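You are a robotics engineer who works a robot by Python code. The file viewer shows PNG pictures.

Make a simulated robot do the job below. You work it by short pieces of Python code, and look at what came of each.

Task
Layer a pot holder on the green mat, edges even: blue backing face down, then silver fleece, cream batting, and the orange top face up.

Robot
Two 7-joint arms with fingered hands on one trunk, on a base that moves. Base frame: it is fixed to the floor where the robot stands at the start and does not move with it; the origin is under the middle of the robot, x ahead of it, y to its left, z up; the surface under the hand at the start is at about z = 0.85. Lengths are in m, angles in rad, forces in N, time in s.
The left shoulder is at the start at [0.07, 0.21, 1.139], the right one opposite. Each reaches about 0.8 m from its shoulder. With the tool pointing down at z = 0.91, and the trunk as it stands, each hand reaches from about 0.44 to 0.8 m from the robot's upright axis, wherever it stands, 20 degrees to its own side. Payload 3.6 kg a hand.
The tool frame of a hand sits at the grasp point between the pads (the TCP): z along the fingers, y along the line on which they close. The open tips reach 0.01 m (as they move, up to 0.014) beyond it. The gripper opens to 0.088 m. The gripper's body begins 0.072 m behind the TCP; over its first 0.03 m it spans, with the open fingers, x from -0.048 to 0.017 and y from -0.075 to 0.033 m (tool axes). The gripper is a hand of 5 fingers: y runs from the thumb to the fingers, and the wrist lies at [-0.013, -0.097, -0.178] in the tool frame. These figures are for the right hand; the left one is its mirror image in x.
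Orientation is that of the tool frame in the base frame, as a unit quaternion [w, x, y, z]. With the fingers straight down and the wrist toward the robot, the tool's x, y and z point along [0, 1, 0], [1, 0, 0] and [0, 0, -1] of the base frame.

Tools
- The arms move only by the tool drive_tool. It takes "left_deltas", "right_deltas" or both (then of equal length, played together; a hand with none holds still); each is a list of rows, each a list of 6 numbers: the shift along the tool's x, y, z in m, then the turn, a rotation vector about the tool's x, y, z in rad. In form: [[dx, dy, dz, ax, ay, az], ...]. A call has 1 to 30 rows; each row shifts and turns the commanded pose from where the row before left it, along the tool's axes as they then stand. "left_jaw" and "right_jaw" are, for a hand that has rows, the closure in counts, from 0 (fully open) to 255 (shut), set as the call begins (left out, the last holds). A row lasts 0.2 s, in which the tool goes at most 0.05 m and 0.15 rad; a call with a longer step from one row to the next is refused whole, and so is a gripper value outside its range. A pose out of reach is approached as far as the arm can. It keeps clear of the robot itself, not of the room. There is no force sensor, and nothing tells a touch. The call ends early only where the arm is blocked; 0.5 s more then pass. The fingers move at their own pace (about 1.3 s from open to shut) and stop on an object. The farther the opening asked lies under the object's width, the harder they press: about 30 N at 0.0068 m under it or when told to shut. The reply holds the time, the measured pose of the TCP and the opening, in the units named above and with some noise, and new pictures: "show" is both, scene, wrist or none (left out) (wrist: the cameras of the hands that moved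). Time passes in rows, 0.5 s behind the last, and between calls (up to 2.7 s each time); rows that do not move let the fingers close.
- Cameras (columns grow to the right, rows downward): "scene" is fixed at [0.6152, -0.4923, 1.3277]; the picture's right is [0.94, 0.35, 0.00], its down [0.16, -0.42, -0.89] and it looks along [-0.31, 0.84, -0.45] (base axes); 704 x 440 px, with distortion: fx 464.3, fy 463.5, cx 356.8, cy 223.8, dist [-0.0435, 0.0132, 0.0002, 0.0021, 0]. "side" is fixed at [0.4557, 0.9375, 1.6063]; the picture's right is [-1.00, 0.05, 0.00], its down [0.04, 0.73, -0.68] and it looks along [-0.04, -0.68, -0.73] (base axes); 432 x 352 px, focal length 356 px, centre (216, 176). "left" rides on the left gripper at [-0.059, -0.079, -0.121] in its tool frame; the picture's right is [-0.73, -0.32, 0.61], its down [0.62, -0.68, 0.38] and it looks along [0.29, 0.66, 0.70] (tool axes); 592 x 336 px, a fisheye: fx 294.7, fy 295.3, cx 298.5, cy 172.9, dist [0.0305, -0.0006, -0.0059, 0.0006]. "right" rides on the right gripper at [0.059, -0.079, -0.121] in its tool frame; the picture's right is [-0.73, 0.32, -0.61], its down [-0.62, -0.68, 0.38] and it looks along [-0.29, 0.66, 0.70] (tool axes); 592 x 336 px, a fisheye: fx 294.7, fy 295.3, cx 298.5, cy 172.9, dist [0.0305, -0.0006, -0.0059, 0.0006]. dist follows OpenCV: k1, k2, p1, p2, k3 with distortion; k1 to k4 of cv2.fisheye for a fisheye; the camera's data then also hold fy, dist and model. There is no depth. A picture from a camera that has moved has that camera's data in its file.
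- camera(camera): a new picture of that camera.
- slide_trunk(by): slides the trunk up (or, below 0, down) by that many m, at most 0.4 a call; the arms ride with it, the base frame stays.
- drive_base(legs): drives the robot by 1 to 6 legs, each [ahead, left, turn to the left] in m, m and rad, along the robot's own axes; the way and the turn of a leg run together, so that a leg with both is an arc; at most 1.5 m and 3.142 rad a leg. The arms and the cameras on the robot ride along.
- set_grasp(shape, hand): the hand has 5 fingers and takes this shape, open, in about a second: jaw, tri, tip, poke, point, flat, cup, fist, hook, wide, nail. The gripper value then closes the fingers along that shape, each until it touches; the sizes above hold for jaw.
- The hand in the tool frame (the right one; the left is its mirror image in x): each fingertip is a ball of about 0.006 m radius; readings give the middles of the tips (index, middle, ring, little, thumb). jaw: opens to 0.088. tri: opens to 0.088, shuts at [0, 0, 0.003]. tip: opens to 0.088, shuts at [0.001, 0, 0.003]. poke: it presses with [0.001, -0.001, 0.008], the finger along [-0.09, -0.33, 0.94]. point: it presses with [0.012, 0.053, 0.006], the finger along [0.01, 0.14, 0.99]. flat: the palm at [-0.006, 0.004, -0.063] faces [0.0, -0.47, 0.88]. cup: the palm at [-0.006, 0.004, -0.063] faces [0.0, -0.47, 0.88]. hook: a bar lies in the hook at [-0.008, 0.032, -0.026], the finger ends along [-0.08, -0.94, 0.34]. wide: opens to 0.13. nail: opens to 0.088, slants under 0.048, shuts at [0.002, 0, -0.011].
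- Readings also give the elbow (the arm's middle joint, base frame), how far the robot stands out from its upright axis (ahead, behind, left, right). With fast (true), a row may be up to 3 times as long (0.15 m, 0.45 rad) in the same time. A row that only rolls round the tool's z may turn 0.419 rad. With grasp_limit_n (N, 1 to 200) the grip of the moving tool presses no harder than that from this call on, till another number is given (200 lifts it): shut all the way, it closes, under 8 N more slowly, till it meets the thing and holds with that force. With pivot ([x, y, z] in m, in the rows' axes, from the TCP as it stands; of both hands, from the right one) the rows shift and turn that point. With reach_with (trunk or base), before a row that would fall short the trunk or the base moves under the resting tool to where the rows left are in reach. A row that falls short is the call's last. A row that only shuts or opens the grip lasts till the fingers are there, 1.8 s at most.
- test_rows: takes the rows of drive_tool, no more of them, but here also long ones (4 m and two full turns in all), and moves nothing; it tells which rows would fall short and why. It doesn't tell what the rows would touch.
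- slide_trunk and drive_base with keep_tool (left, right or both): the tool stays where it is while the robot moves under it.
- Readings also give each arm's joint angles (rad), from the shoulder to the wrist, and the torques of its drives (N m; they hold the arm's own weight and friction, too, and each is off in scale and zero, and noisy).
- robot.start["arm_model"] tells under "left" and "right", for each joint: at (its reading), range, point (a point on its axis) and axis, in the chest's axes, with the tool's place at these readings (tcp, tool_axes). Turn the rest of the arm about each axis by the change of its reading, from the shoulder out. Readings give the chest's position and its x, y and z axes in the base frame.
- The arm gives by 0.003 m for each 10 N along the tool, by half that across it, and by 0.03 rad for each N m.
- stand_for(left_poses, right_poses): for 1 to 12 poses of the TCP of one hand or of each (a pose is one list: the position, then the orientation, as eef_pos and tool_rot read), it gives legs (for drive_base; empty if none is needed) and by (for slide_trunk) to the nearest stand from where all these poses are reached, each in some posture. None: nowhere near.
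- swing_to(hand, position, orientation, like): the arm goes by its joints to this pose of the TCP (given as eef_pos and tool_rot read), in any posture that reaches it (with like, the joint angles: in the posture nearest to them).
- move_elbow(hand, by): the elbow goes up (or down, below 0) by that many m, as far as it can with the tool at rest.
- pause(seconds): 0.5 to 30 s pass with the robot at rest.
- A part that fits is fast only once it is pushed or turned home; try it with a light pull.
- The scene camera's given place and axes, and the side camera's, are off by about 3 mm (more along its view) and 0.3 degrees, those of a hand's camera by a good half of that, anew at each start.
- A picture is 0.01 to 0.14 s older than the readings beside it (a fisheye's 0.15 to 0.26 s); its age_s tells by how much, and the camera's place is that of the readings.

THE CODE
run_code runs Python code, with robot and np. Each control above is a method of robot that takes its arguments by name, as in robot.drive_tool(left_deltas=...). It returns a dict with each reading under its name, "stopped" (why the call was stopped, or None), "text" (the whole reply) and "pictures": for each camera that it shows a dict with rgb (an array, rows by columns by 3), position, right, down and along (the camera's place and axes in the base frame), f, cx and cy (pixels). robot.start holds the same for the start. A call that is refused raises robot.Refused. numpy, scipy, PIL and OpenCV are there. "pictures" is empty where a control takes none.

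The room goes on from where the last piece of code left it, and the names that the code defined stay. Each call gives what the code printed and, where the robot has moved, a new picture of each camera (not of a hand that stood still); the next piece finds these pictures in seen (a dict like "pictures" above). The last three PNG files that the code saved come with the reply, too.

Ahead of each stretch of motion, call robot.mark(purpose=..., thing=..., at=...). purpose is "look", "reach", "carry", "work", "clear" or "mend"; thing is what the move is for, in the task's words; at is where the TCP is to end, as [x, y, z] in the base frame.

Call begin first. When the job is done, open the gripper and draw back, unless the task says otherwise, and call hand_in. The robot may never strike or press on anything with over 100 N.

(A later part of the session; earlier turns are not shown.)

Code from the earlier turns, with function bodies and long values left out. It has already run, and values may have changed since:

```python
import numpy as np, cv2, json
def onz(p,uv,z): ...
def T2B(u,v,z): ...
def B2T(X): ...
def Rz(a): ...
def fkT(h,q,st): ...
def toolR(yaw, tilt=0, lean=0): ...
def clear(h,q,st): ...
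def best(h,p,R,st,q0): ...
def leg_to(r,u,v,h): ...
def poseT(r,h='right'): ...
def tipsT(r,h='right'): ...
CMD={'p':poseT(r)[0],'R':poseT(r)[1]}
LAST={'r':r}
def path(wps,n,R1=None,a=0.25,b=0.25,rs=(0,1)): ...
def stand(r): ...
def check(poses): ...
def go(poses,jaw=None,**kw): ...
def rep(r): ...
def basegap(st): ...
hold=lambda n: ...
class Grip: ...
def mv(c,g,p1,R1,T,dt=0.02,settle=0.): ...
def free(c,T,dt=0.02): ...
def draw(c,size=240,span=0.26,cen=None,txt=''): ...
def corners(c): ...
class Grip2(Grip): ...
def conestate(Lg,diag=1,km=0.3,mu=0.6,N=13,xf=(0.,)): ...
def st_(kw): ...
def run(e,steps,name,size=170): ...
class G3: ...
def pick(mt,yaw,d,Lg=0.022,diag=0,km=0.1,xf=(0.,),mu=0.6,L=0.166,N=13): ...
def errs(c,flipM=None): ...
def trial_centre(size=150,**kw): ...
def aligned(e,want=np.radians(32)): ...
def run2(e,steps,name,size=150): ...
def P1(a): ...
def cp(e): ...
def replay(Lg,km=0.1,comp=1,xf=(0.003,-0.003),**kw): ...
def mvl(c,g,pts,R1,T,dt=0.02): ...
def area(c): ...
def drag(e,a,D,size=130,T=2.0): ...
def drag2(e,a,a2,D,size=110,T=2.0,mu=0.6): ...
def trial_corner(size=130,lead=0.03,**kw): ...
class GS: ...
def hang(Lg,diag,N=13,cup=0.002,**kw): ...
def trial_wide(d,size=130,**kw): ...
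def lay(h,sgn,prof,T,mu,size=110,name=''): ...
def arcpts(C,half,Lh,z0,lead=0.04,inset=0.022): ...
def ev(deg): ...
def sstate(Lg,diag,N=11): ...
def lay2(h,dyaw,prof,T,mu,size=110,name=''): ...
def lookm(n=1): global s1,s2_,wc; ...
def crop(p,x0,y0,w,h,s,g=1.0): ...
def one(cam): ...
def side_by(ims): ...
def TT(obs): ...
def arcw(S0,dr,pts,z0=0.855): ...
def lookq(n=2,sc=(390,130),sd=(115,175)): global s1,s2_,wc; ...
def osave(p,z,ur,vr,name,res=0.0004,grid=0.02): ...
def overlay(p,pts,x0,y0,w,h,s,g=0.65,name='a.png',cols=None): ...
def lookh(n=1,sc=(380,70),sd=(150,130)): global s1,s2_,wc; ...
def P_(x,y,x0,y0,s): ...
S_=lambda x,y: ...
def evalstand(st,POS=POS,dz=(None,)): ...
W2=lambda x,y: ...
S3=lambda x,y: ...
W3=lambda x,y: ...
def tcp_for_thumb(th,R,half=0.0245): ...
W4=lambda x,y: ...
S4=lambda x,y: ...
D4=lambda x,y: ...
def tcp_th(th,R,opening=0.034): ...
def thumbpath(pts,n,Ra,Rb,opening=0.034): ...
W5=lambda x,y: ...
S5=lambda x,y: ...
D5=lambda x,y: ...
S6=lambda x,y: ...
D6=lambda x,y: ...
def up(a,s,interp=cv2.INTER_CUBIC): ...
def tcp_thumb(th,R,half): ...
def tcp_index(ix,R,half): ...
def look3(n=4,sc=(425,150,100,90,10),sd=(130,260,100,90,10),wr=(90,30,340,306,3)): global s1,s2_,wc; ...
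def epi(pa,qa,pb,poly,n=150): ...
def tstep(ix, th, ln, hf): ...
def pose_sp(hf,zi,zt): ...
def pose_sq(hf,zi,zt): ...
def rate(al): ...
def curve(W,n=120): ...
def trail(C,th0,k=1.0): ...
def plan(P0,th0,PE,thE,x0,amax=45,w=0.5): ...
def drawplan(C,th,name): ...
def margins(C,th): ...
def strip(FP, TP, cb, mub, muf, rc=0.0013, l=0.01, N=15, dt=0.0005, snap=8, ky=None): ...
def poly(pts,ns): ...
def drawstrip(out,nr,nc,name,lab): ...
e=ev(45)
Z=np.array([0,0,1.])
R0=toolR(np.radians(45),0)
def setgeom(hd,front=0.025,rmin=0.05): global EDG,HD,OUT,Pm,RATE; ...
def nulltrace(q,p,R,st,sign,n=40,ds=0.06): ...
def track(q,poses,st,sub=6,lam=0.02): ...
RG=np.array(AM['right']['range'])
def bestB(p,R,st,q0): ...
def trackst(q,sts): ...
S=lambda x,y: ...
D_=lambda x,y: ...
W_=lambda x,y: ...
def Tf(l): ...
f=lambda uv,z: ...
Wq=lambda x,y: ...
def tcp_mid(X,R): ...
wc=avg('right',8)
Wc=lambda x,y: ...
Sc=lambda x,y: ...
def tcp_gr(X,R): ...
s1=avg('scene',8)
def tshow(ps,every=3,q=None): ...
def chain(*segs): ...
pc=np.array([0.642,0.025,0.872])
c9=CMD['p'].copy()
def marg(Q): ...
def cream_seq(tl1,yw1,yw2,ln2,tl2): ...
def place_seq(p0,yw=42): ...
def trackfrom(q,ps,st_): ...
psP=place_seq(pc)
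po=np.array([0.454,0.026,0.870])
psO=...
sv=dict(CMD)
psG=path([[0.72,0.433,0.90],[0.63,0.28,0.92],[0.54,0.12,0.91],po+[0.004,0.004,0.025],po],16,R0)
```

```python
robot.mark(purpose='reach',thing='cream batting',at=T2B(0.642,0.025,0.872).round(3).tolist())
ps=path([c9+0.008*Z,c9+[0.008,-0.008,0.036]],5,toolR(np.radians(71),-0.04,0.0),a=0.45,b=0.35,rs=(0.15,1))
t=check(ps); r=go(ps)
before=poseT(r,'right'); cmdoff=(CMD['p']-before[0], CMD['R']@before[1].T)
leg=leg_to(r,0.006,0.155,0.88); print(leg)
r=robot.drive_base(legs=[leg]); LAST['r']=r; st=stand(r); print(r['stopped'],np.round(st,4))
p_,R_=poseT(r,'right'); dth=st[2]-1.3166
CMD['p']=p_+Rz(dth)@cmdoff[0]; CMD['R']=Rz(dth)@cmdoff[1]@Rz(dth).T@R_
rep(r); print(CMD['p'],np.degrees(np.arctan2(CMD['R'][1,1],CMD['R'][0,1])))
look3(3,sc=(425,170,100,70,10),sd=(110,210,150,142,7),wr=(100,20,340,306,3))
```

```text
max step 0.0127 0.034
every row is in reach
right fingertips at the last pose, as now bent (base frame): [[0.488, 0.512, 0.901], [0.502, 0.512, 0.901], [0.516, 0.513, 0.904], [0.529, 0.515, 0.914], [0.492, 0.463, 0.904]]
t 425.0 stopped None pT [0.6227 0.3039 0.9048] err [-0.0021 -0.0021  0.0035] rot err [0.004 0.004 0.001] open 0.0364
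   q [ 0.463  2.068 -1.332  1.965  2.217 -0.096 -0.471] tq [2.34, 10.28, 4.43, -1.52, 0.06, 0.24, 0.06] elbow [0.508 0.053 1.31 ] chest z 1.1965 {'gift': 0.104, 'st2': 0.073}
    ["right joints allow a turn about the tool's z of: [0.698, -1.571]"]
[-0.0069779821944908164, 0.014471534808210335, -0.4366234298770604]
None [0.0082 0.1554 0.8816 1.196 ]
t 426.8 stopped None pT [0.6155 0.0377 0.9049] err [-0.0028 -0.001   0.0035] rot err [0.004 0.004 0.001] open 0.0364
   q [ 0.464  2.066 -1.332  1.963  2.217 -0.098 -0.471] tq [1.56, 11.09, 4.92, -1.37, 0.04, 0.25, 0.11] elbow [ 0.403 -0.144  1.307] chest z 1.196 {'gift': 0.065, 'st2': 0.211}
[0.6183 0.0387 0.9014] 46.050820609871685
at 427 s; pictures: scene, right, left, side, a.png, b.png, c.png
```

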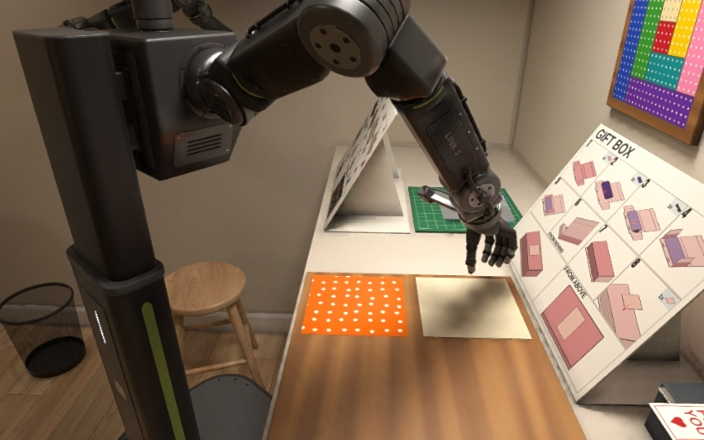

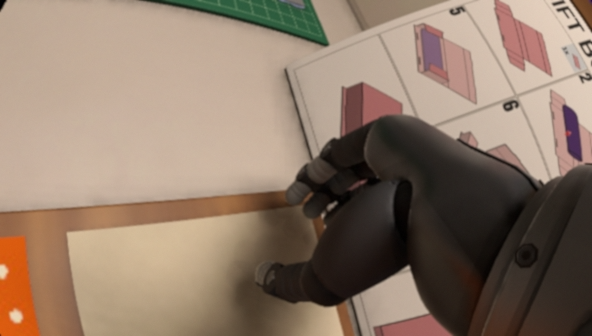

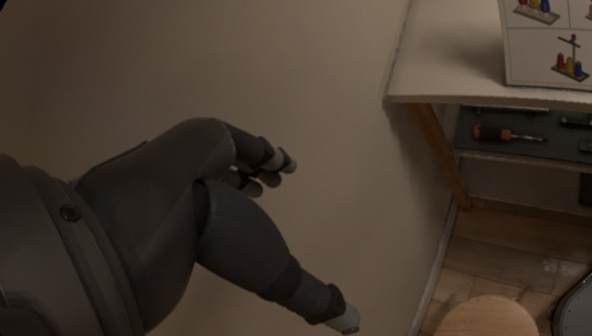

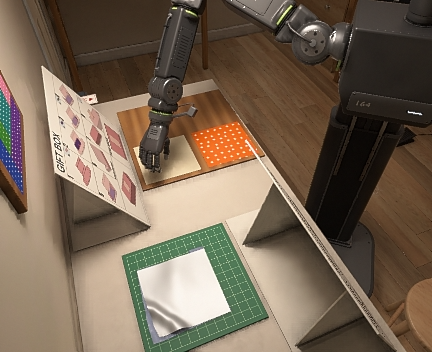

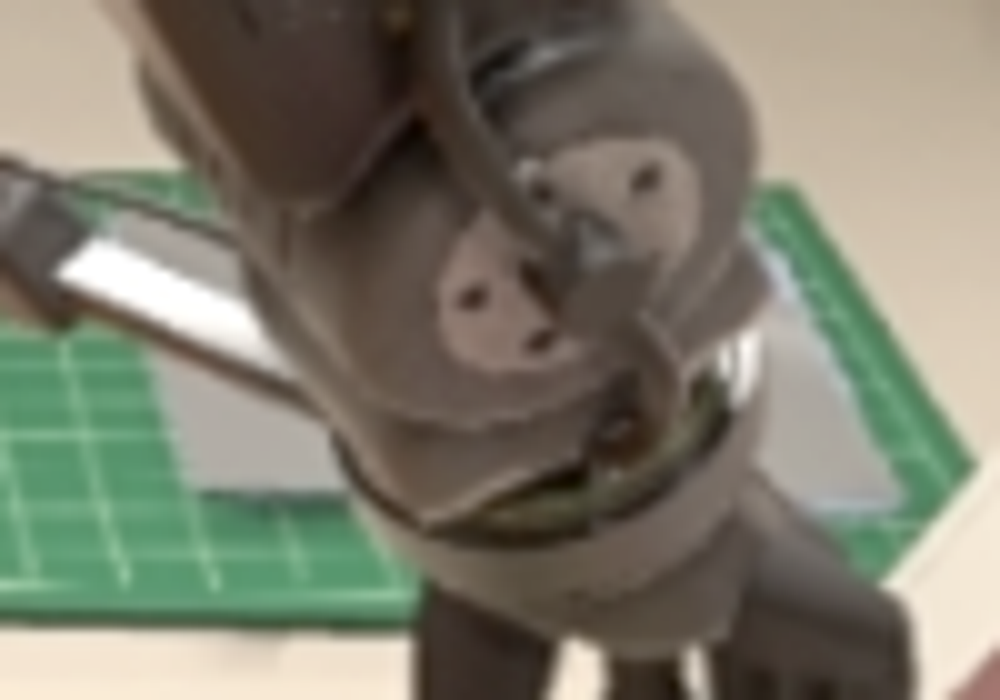

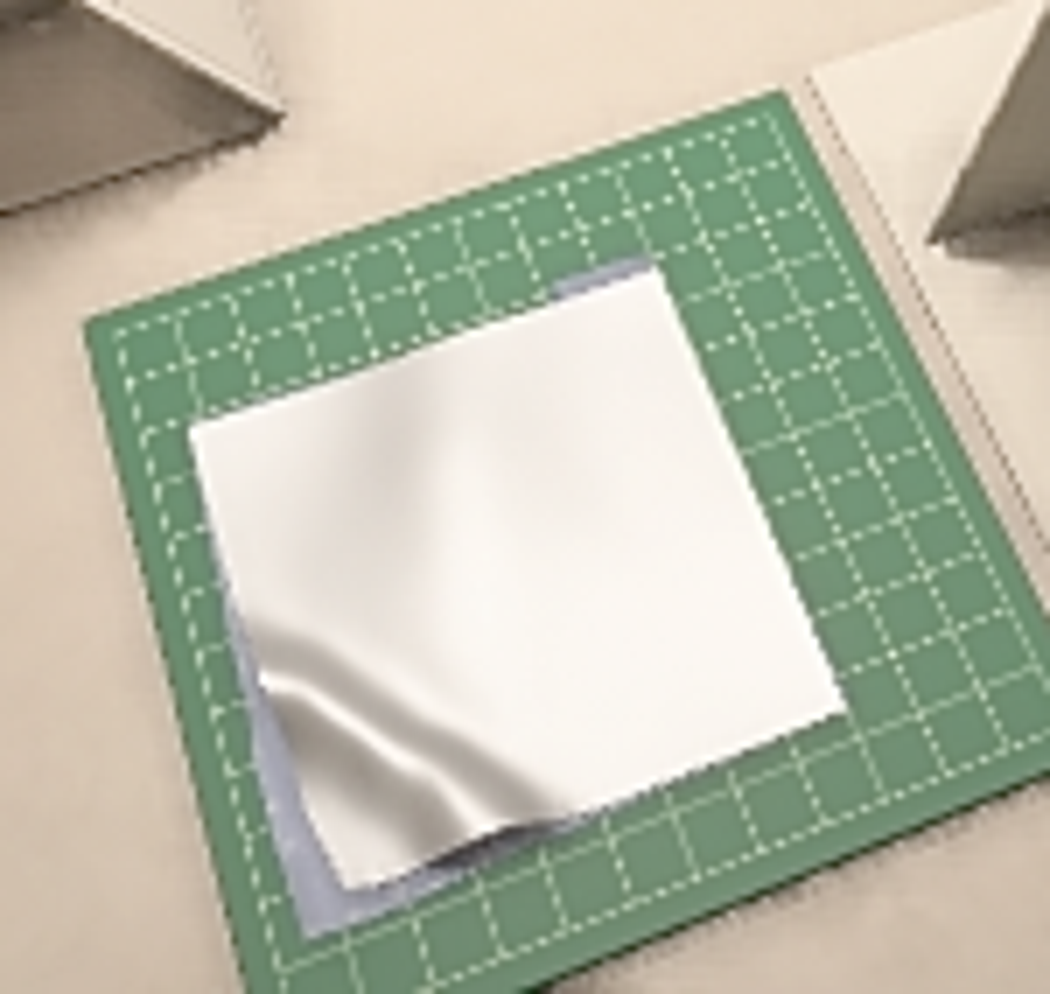

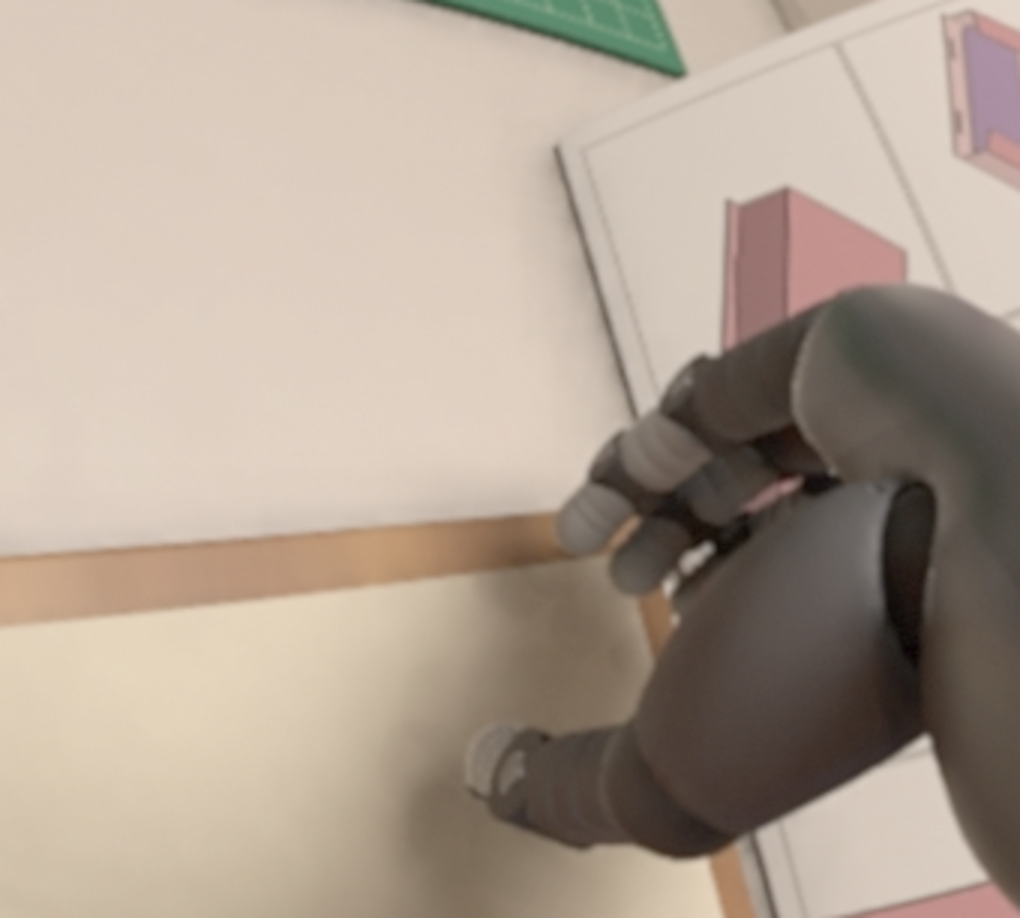

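```python
osave(wc,0.861,(0.47,0.72),(-0.03,0.10),'a.png',res=0.0003,grid=0.01)
crop(wc,0,195,120,70,9,0.7).save('b.png'); crop(s1,385,262,60,35,18,0.8).save('c.png')
r=robot.move_elbow(hand='right',by=-0.08); LAST['r']=r; rep(r)
```

```text
t 428.4 stopped None pT [0.6153 0.0376 0.9051] err [-0.0029 -0.0011  0.0037] rot err [ 0.004  0.004 -0.001] open 0.0364
   q [ 1.237  2.058 -1.759  1.963  1.564 -0.463 -0.044] tq [0.61, 4.27, 6.29, -0.57, 0.0, 0.26, 0.06] elbow [ 0.363 -0.195  1.227] chest z 1.1947 {'gift': 0.064, 'st2': 0.212}
at 428 s; pictures: scene, side, a.png, b.png, c.png
```

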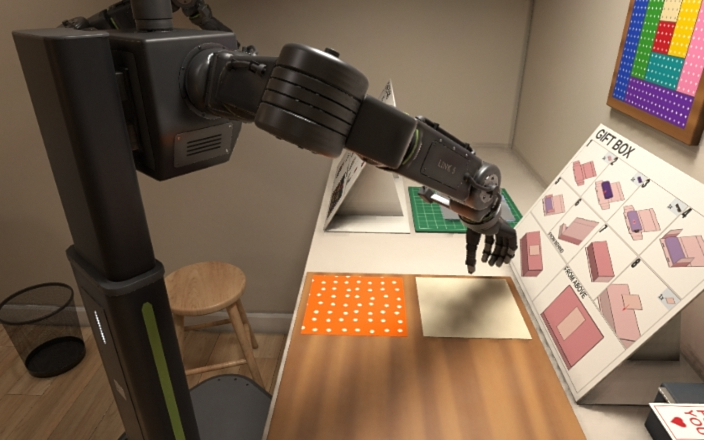

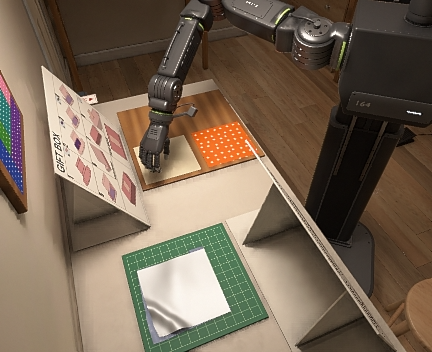

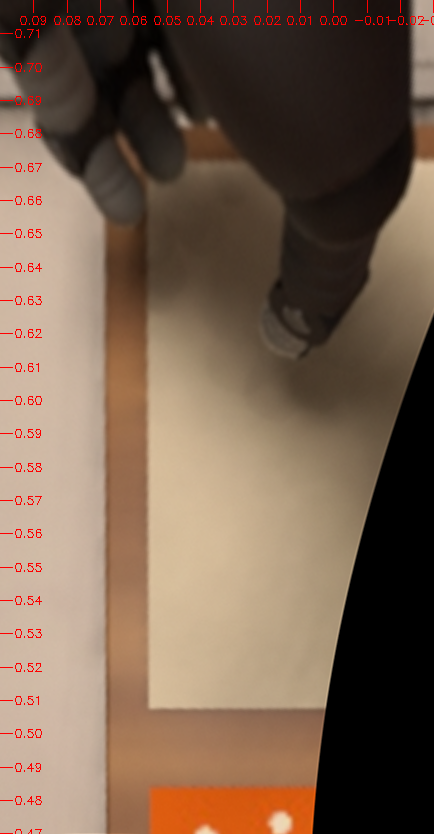

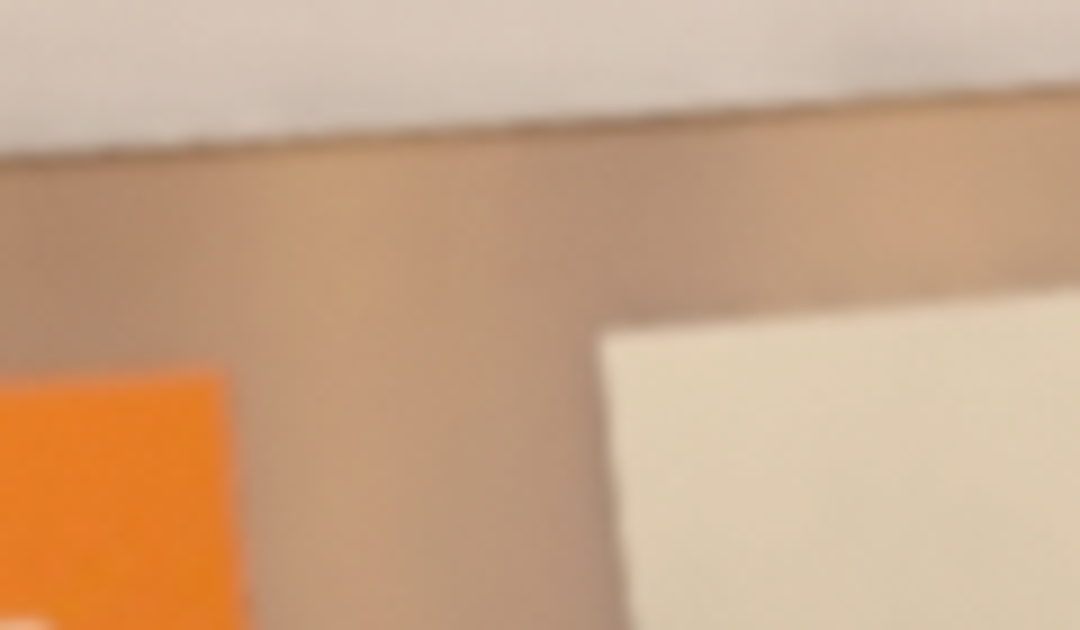

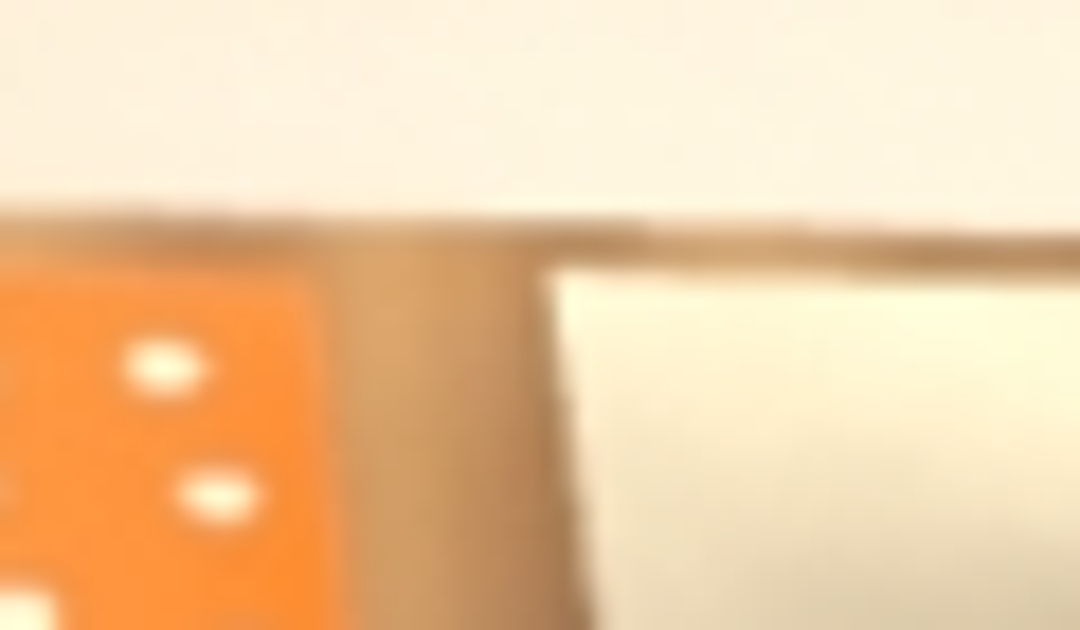

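```python
offC=np.array([-0.0025,-0.001,0.0037]); R1=toolR(np.radians(45),0.015)
pp=np.array([0.672,0.056,0.869])-0.0426*e-R0@np.array([-0.001,0,0])-offC; print(pp)
ps=path([pp+[-0.004,0.002,0.016],pp+0.006*Z,pp],7,R1,a=0.25,b=0.5,rs=(0,0.6))
t=check(ps); Q=tshow(ps,7)
r=go(ps); print(tipsT(r).round(4),r['right_fingertips'])
look3(3,sc=(455,235,80,65,12),sd=(125,140,60,55,16),wr=(200,130,180,162,6))
```

```text
[0.6437 0.0276 0.8653]
max step 0.011 0.022
every row is in reach
right fingertips at the last pose, as now bent (base frame): [[0.604, 0.254, 0.866], [0.616, 0.248, 0.866], [0.629, 0.243, 0.869], [0.641, 0.238, 0.879], [0.586, 0.208, 0.866]]
[0.644 0.028 0.865] [ 1.3   1.98 -1.92  1.81  1.7  -0.31 -0.21] m0.59 g0.025 s0.240
[0.644 0.028 0.865] [ 1.3   1.98 -1.92  1.81  1.7  -0.31 -0.21] m0.59 g0.025 s0.240
t 430.1 stopped None pT [0.6393 0.0263 0.8693] err [-0.0044 -0.0013  0.004 ] rot err [ 0.003  0.009 -0.003] open 0.0364
   q [ 1.29   1.981 -1.911  1.815  1.716 -0.311 -0.23 ] tq [-0.18, 2.77, 5.94, -0.55, -0.01, 0.29, 0.12] elbow [ 0.381 -0.188  1.214] chest z 1.1947 {'gift': 0.026, 'st2': 0.239}
    ["right joints allow a turn about the tool's z of: [0.0, 0.0]"]
[[0.653  0.0471 0.8662]
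 [0.6622 0.0379 0.8669]
 [0.6736 0.0275 0.8694]
 [0.6831 0.0192 0.8791]
 [0.6219 0.0093 0.8666]] [[0.0049, 0.0243, 0.0034], [-0.0081, 0.0243, 0.0026], [-0.0235, 0.025, 0.0], [-0.036, 0.026, -0.0098], [0.0003, -0.0244, 0.0024]]
at 430 s; pictures: scene, right, side, a.png, b.png, c.png
```

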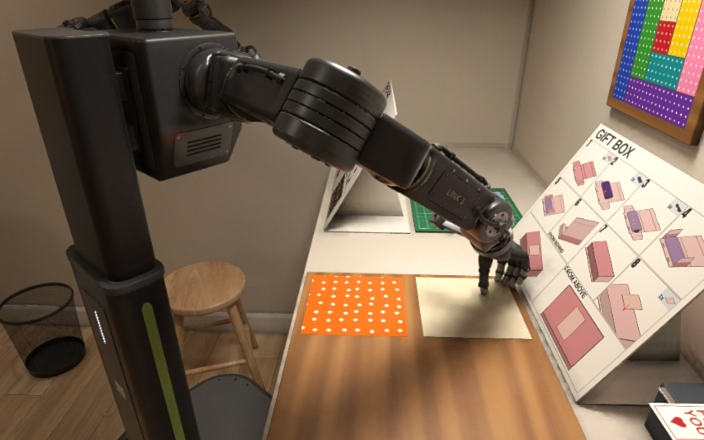

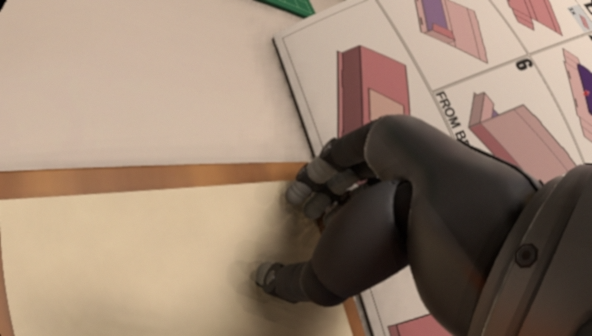

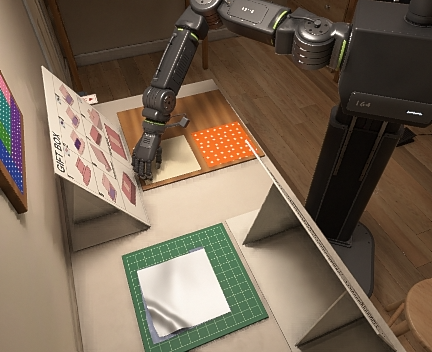

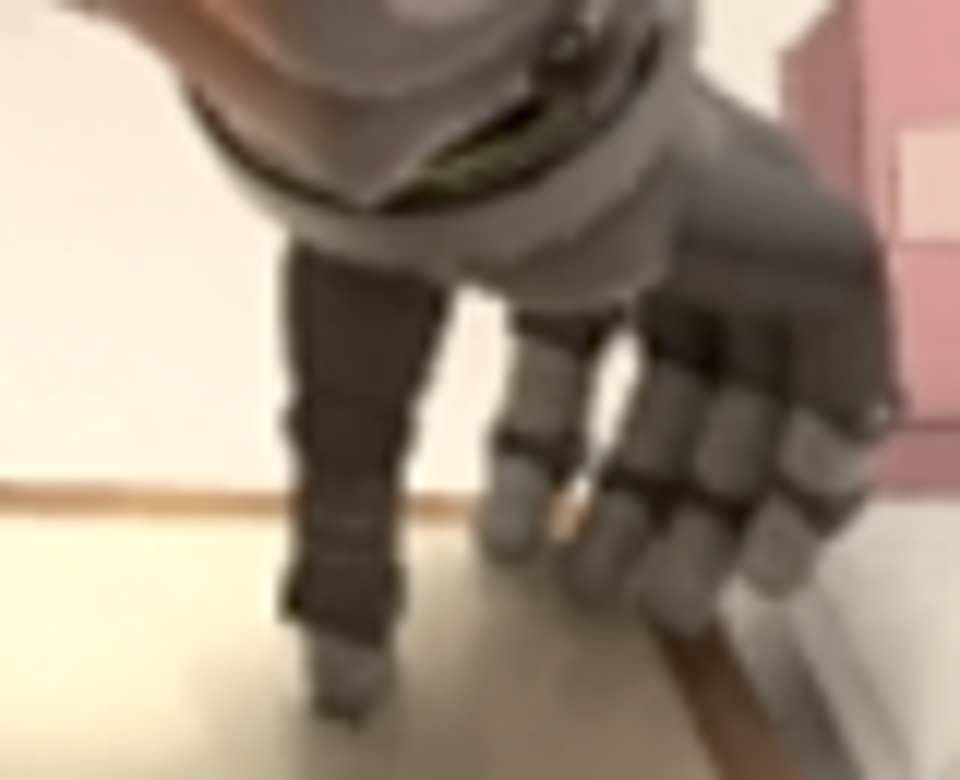

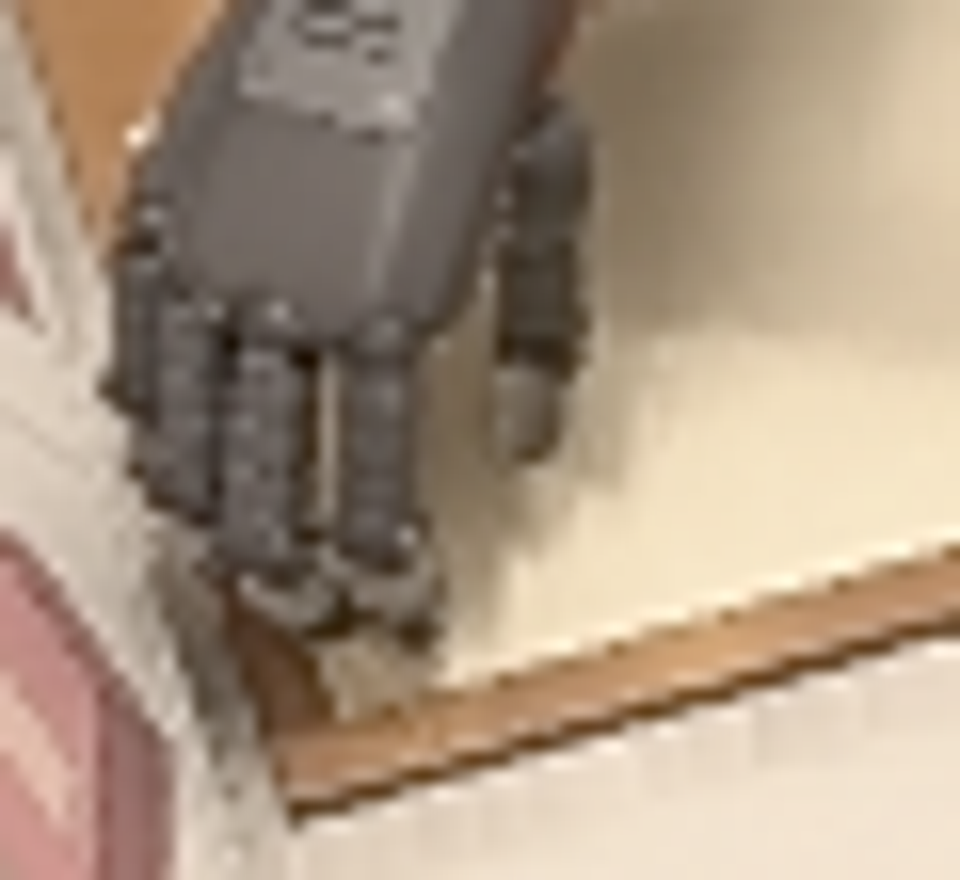

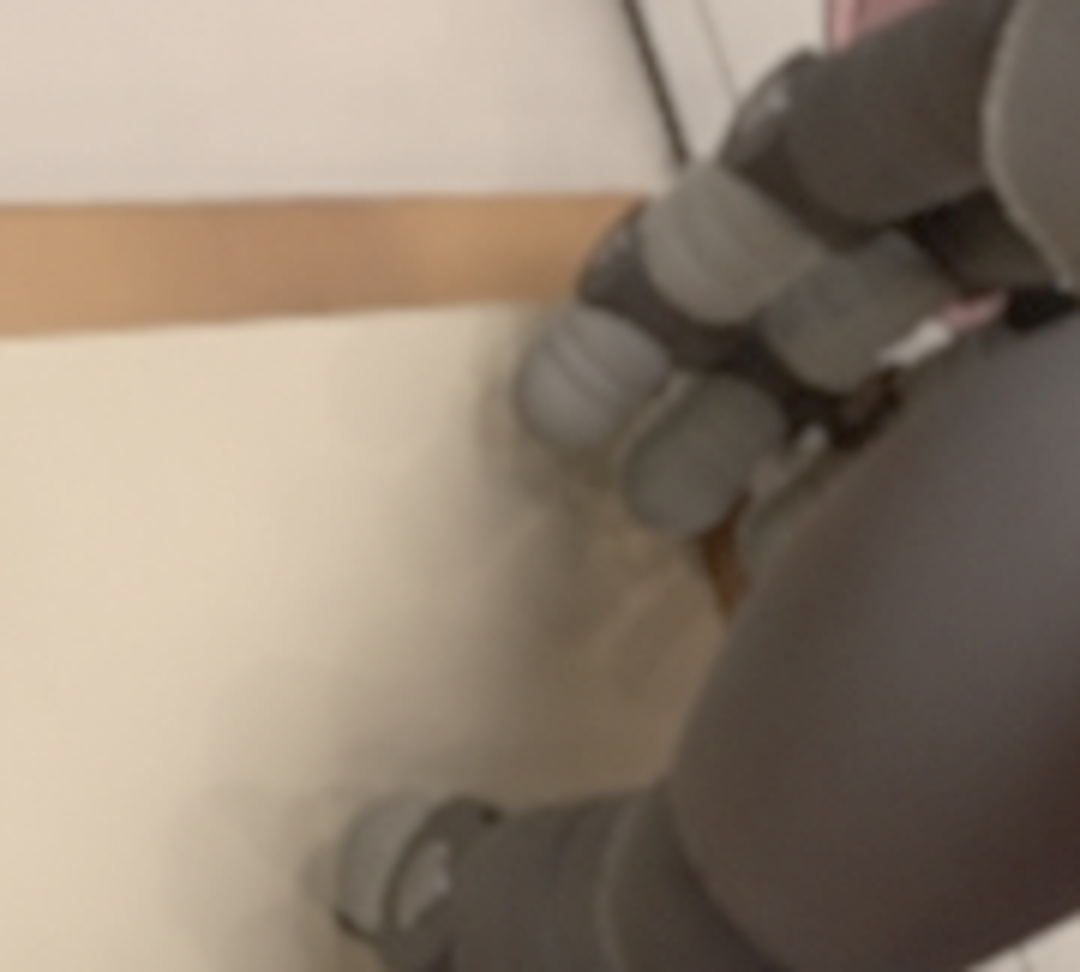

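```python
z0=poseT(LAST['r'],'right')[0][2]
r=go([(pp-0.0017*Z,R1)]); z1=poseT(r,'right')[0][2]; print(z0,z1,tipsT(r).round(4))
if z0-z1<0.0008:
    r=go(hold(5),jaw=255,grasp_limit_n=10); print(tipsT(r).round(4),r['right_fingertips'])
    look3(3,sc=(405,235,135,110,8),sd=(125,125,90,70,11),wr=(0,100,400,236,3))
```

```text
t 430.6 stopped None pT [0.6394 0.0261 0.869 ] err [-0.0043 -0.0015  0.0054] rot err [ 0.002  0.005 -0.003] open 0.0364
   q [ 1.292  1.977 -1.913  1.81   1.721 -0.311 -0.236] tq [-0.13, 2.5, 4.21, -0.85, 0.0, 0.08, 0.03] elbow [ 0.379 -0.187  1.213] chest z 1.1949 {'gift': 0.025, 'st2': 0.24}
    ["right joints allow a turn about the tool's z of: [0.0, 0.0]"]
0.8693 0.869 [[0.6531 0.0468 0.8659]
 [0.6623 0.0376 0.8667]
 [0.6737 0.0272 0.8692]
 [0.6832 0.019  0.879 ]
 [0.622  0.009  0.8663]]
t 432.2 stopped None pT [0.6398 0.0265 0.8694] err [-0.0039 -0.0011  0.0058] rot err [ 0.002  0.005 -0.003] open 0.0002
   q [ 1.29   1.977 -1.911  1.81   1.719 -0.312 -0.232] tq [-0.62, 2.87, 3.44, -0.22, 0.0, -0.15, 0.02] elbow [ 0.382 -0.186  1.212] chest z 1.1948 {'gift': 0.025, 'st2': 0.24}
    ["right joints allow a turn about the tool's z of: [0.0, 0.0]"]
[[0.6394 0.034  0.8659]
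 [0.6485 0.0225 0.8659]
 [0.6574 0.0119 0.8689]
 [0.6673 0.0032 0.8793]
 [0.631  0.0169 0.866 ]] [[0.0055, 0.005, 0.0036], [-0.009, 0.0033, 0.0035], [-0.0228, 0.0021, 0.0004], [-0.0359, 0.003, -0.01], [-0.0006, -0.013, 0.0032]]
at 433 s; pictures: scene, right, side, a.png, b.png, c.png
```

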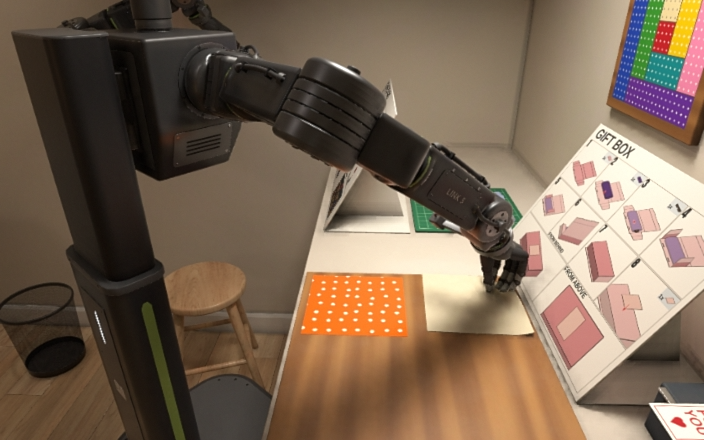

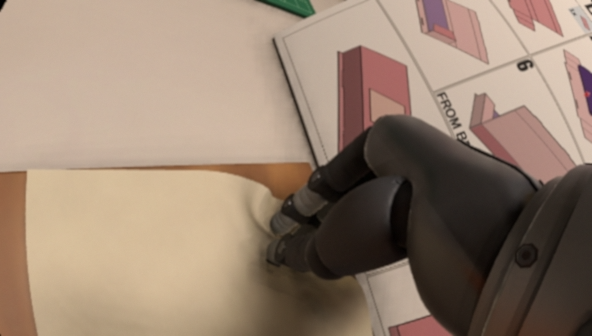

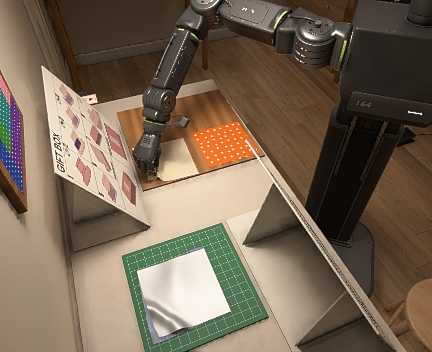

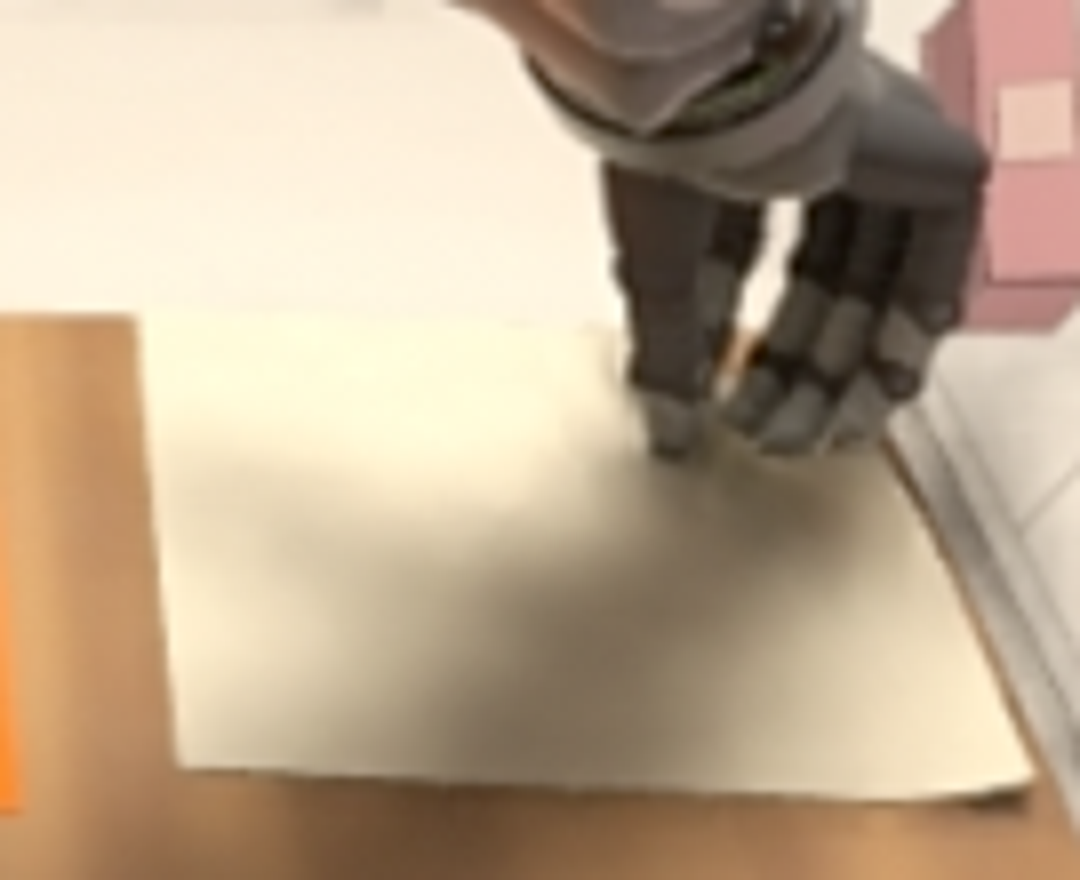

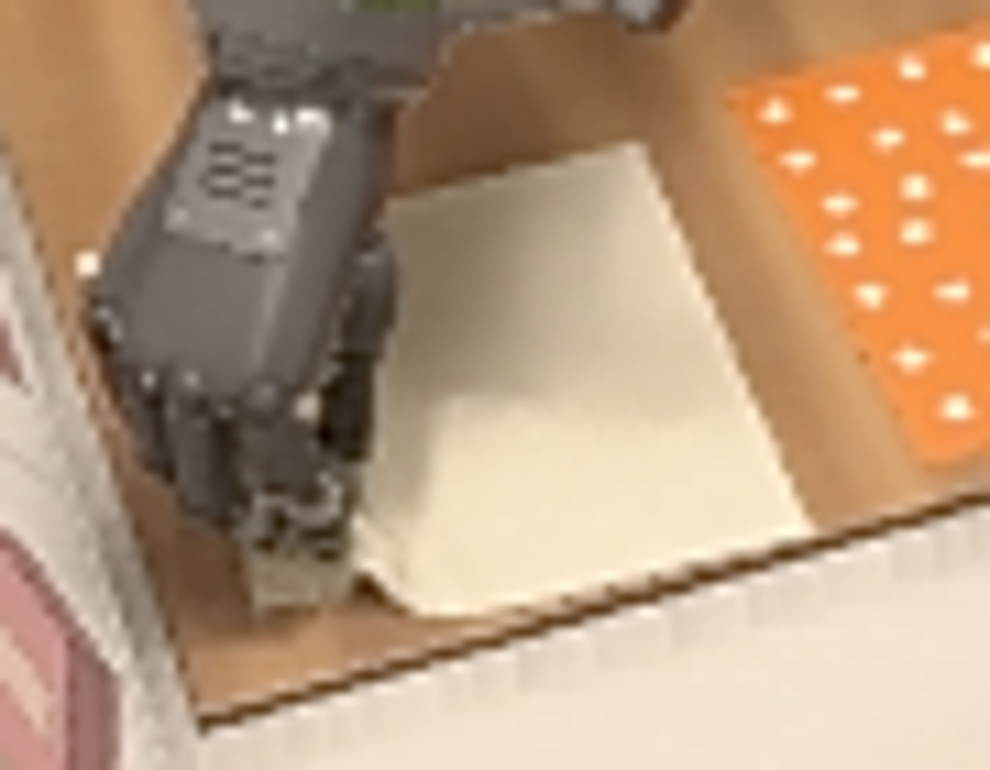

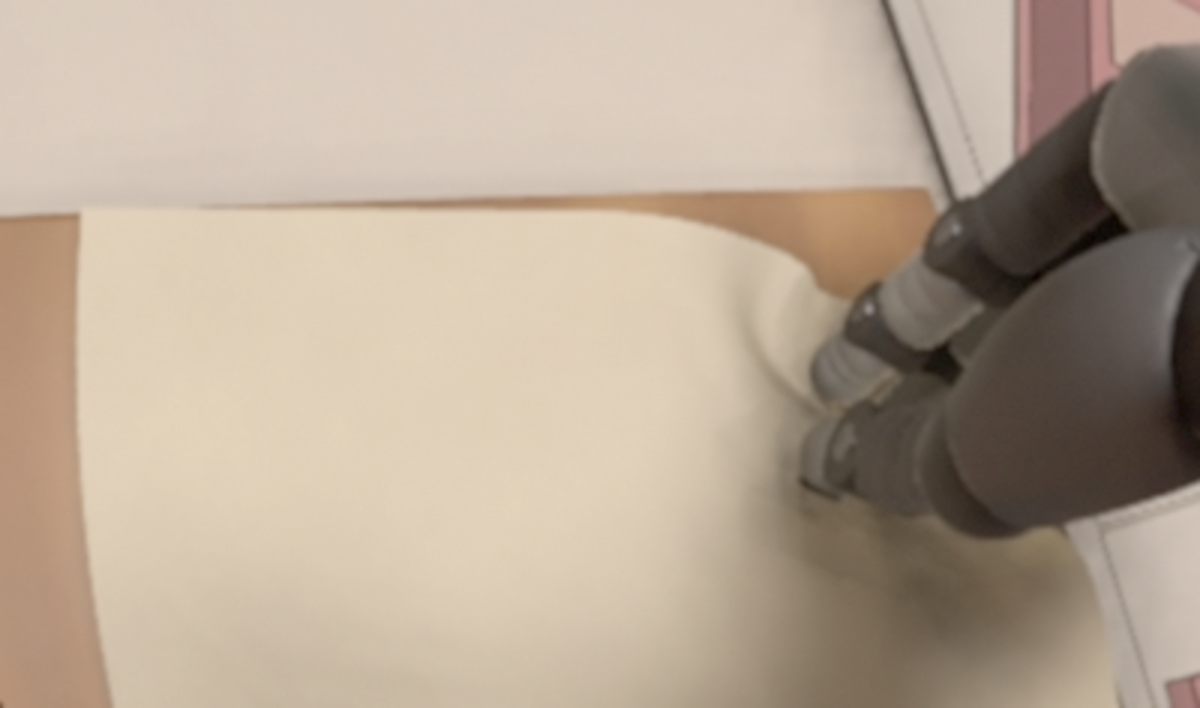

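```python
Sx=lambda x,y,z:B2T(onz(s1,P_(x,y,405,235,8),z))[0].round(4)
cA,cD,cC=Sx(135,315,0.861),Sx(181,767,0.861),Sx(1037,775,0.865); print(cA,cD,cC)
hC=np.array([0.6375,0.0225]); print('hitch-D',np.linalg.norm(hC-cD[:2]),np.degrees(np.arctan2(*(hC-cD[:2])[::-1])),'near edge',np.degrees(np.arctan2(*(cA-cD)[:2][::-1])))
robot.mark(purpose='carry',thing='cream batting',at=T2B(0.716,0.430,0.875).round(3).tolist())
c2=CMD['p'].copy()
ps=path([c2+[0,0.001,0.009],c2+[-0.003,0.012,0.026],[0.628,0.085,0.906]],9,toolR(np.radians(42),0,0.02),a=0.35,b=0.3,rs=(0.2,1))
t=check(ps); Q=tshow(ps,9)
r=go(ps); print(tipsT(r).round(4),r['right_fingertips'])
look3(3,sc=(385,215,160,130,6),sd=(120,115,120,90,9),wr=(0,60,400,276,3))
```

```text
[0.5207 0.0652 0.861 ] [ 0.5149 -0.0956  0.861 ] [ 0.6774 -0.0985  0.865 ]
hitch-D 0.17023034394607792 43.928953157377705 near edge 87.93425673373557
max step 0.0133 0.012
every row is in reach
right fingertips at the last pose, as now bent (base frame): [[0.561, 0.284, 0.907], [0.574, 0.277, 0.905], [0.584, 0.268, 0.908], [0.596, 0.262, 0.919], [0.56, 0.27, 0.906]]
[0.628 0.085 0.906] [ 1.24  1.97 -1.72  2.    1.3  -0.48  0.34] m0.51 g0.059 s0.169
[0.628 0.085 0.906] [ 1.24  1.97 -1.72  2.    1.3  -0.48  0.34] m0.51 g0.059 s0.169
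t 434.4 stopped stopped in row 7 (right hand): the arm was blocked; the commanded pose is now the measured one pT [0.6359 0.0422 0.8971] err [ 0.0079 -0.0428 -0.0089] rot err [-0.001 -0.011 -0.035] open 0.0002
   q [ 1.225  2.005 -1.778  1.901  1.562 -0.382 -0.012] tq [0.26, 4.43, 6.92, -0.36, -0.02, 0.29, 0.11] elbow [ 0.374 -0.185  1.223] chest z 1.1956 {'gift': 0.044, 'st2': 0.214}
    ["right joints allow a turn about the tool's z of: [0.0, 0.0]", 'stopped in row 7 (right hand): the arm was blocked; the commanded pose is now the measured one']
[[0.6286 0.0445 0.8964]
 [0.6444 0.0372 0.8924]
 [0.6498 0.0243 0.8962]
 [0.6606 0.0153 0.9068]
 [0.6322 0.0388 0.895 ]] [[0.0067, -0.0036, 0.0008], [-0.0095, 0.0027, 0.0046], [-0.0225, -0.0024, 0.0007], [-0.0364, -0.0009, -0.01], [0.0001, -0.005, 0.0021]]
at 435 s; pictures: scene, right, side, a.png, b.png, c.png
```

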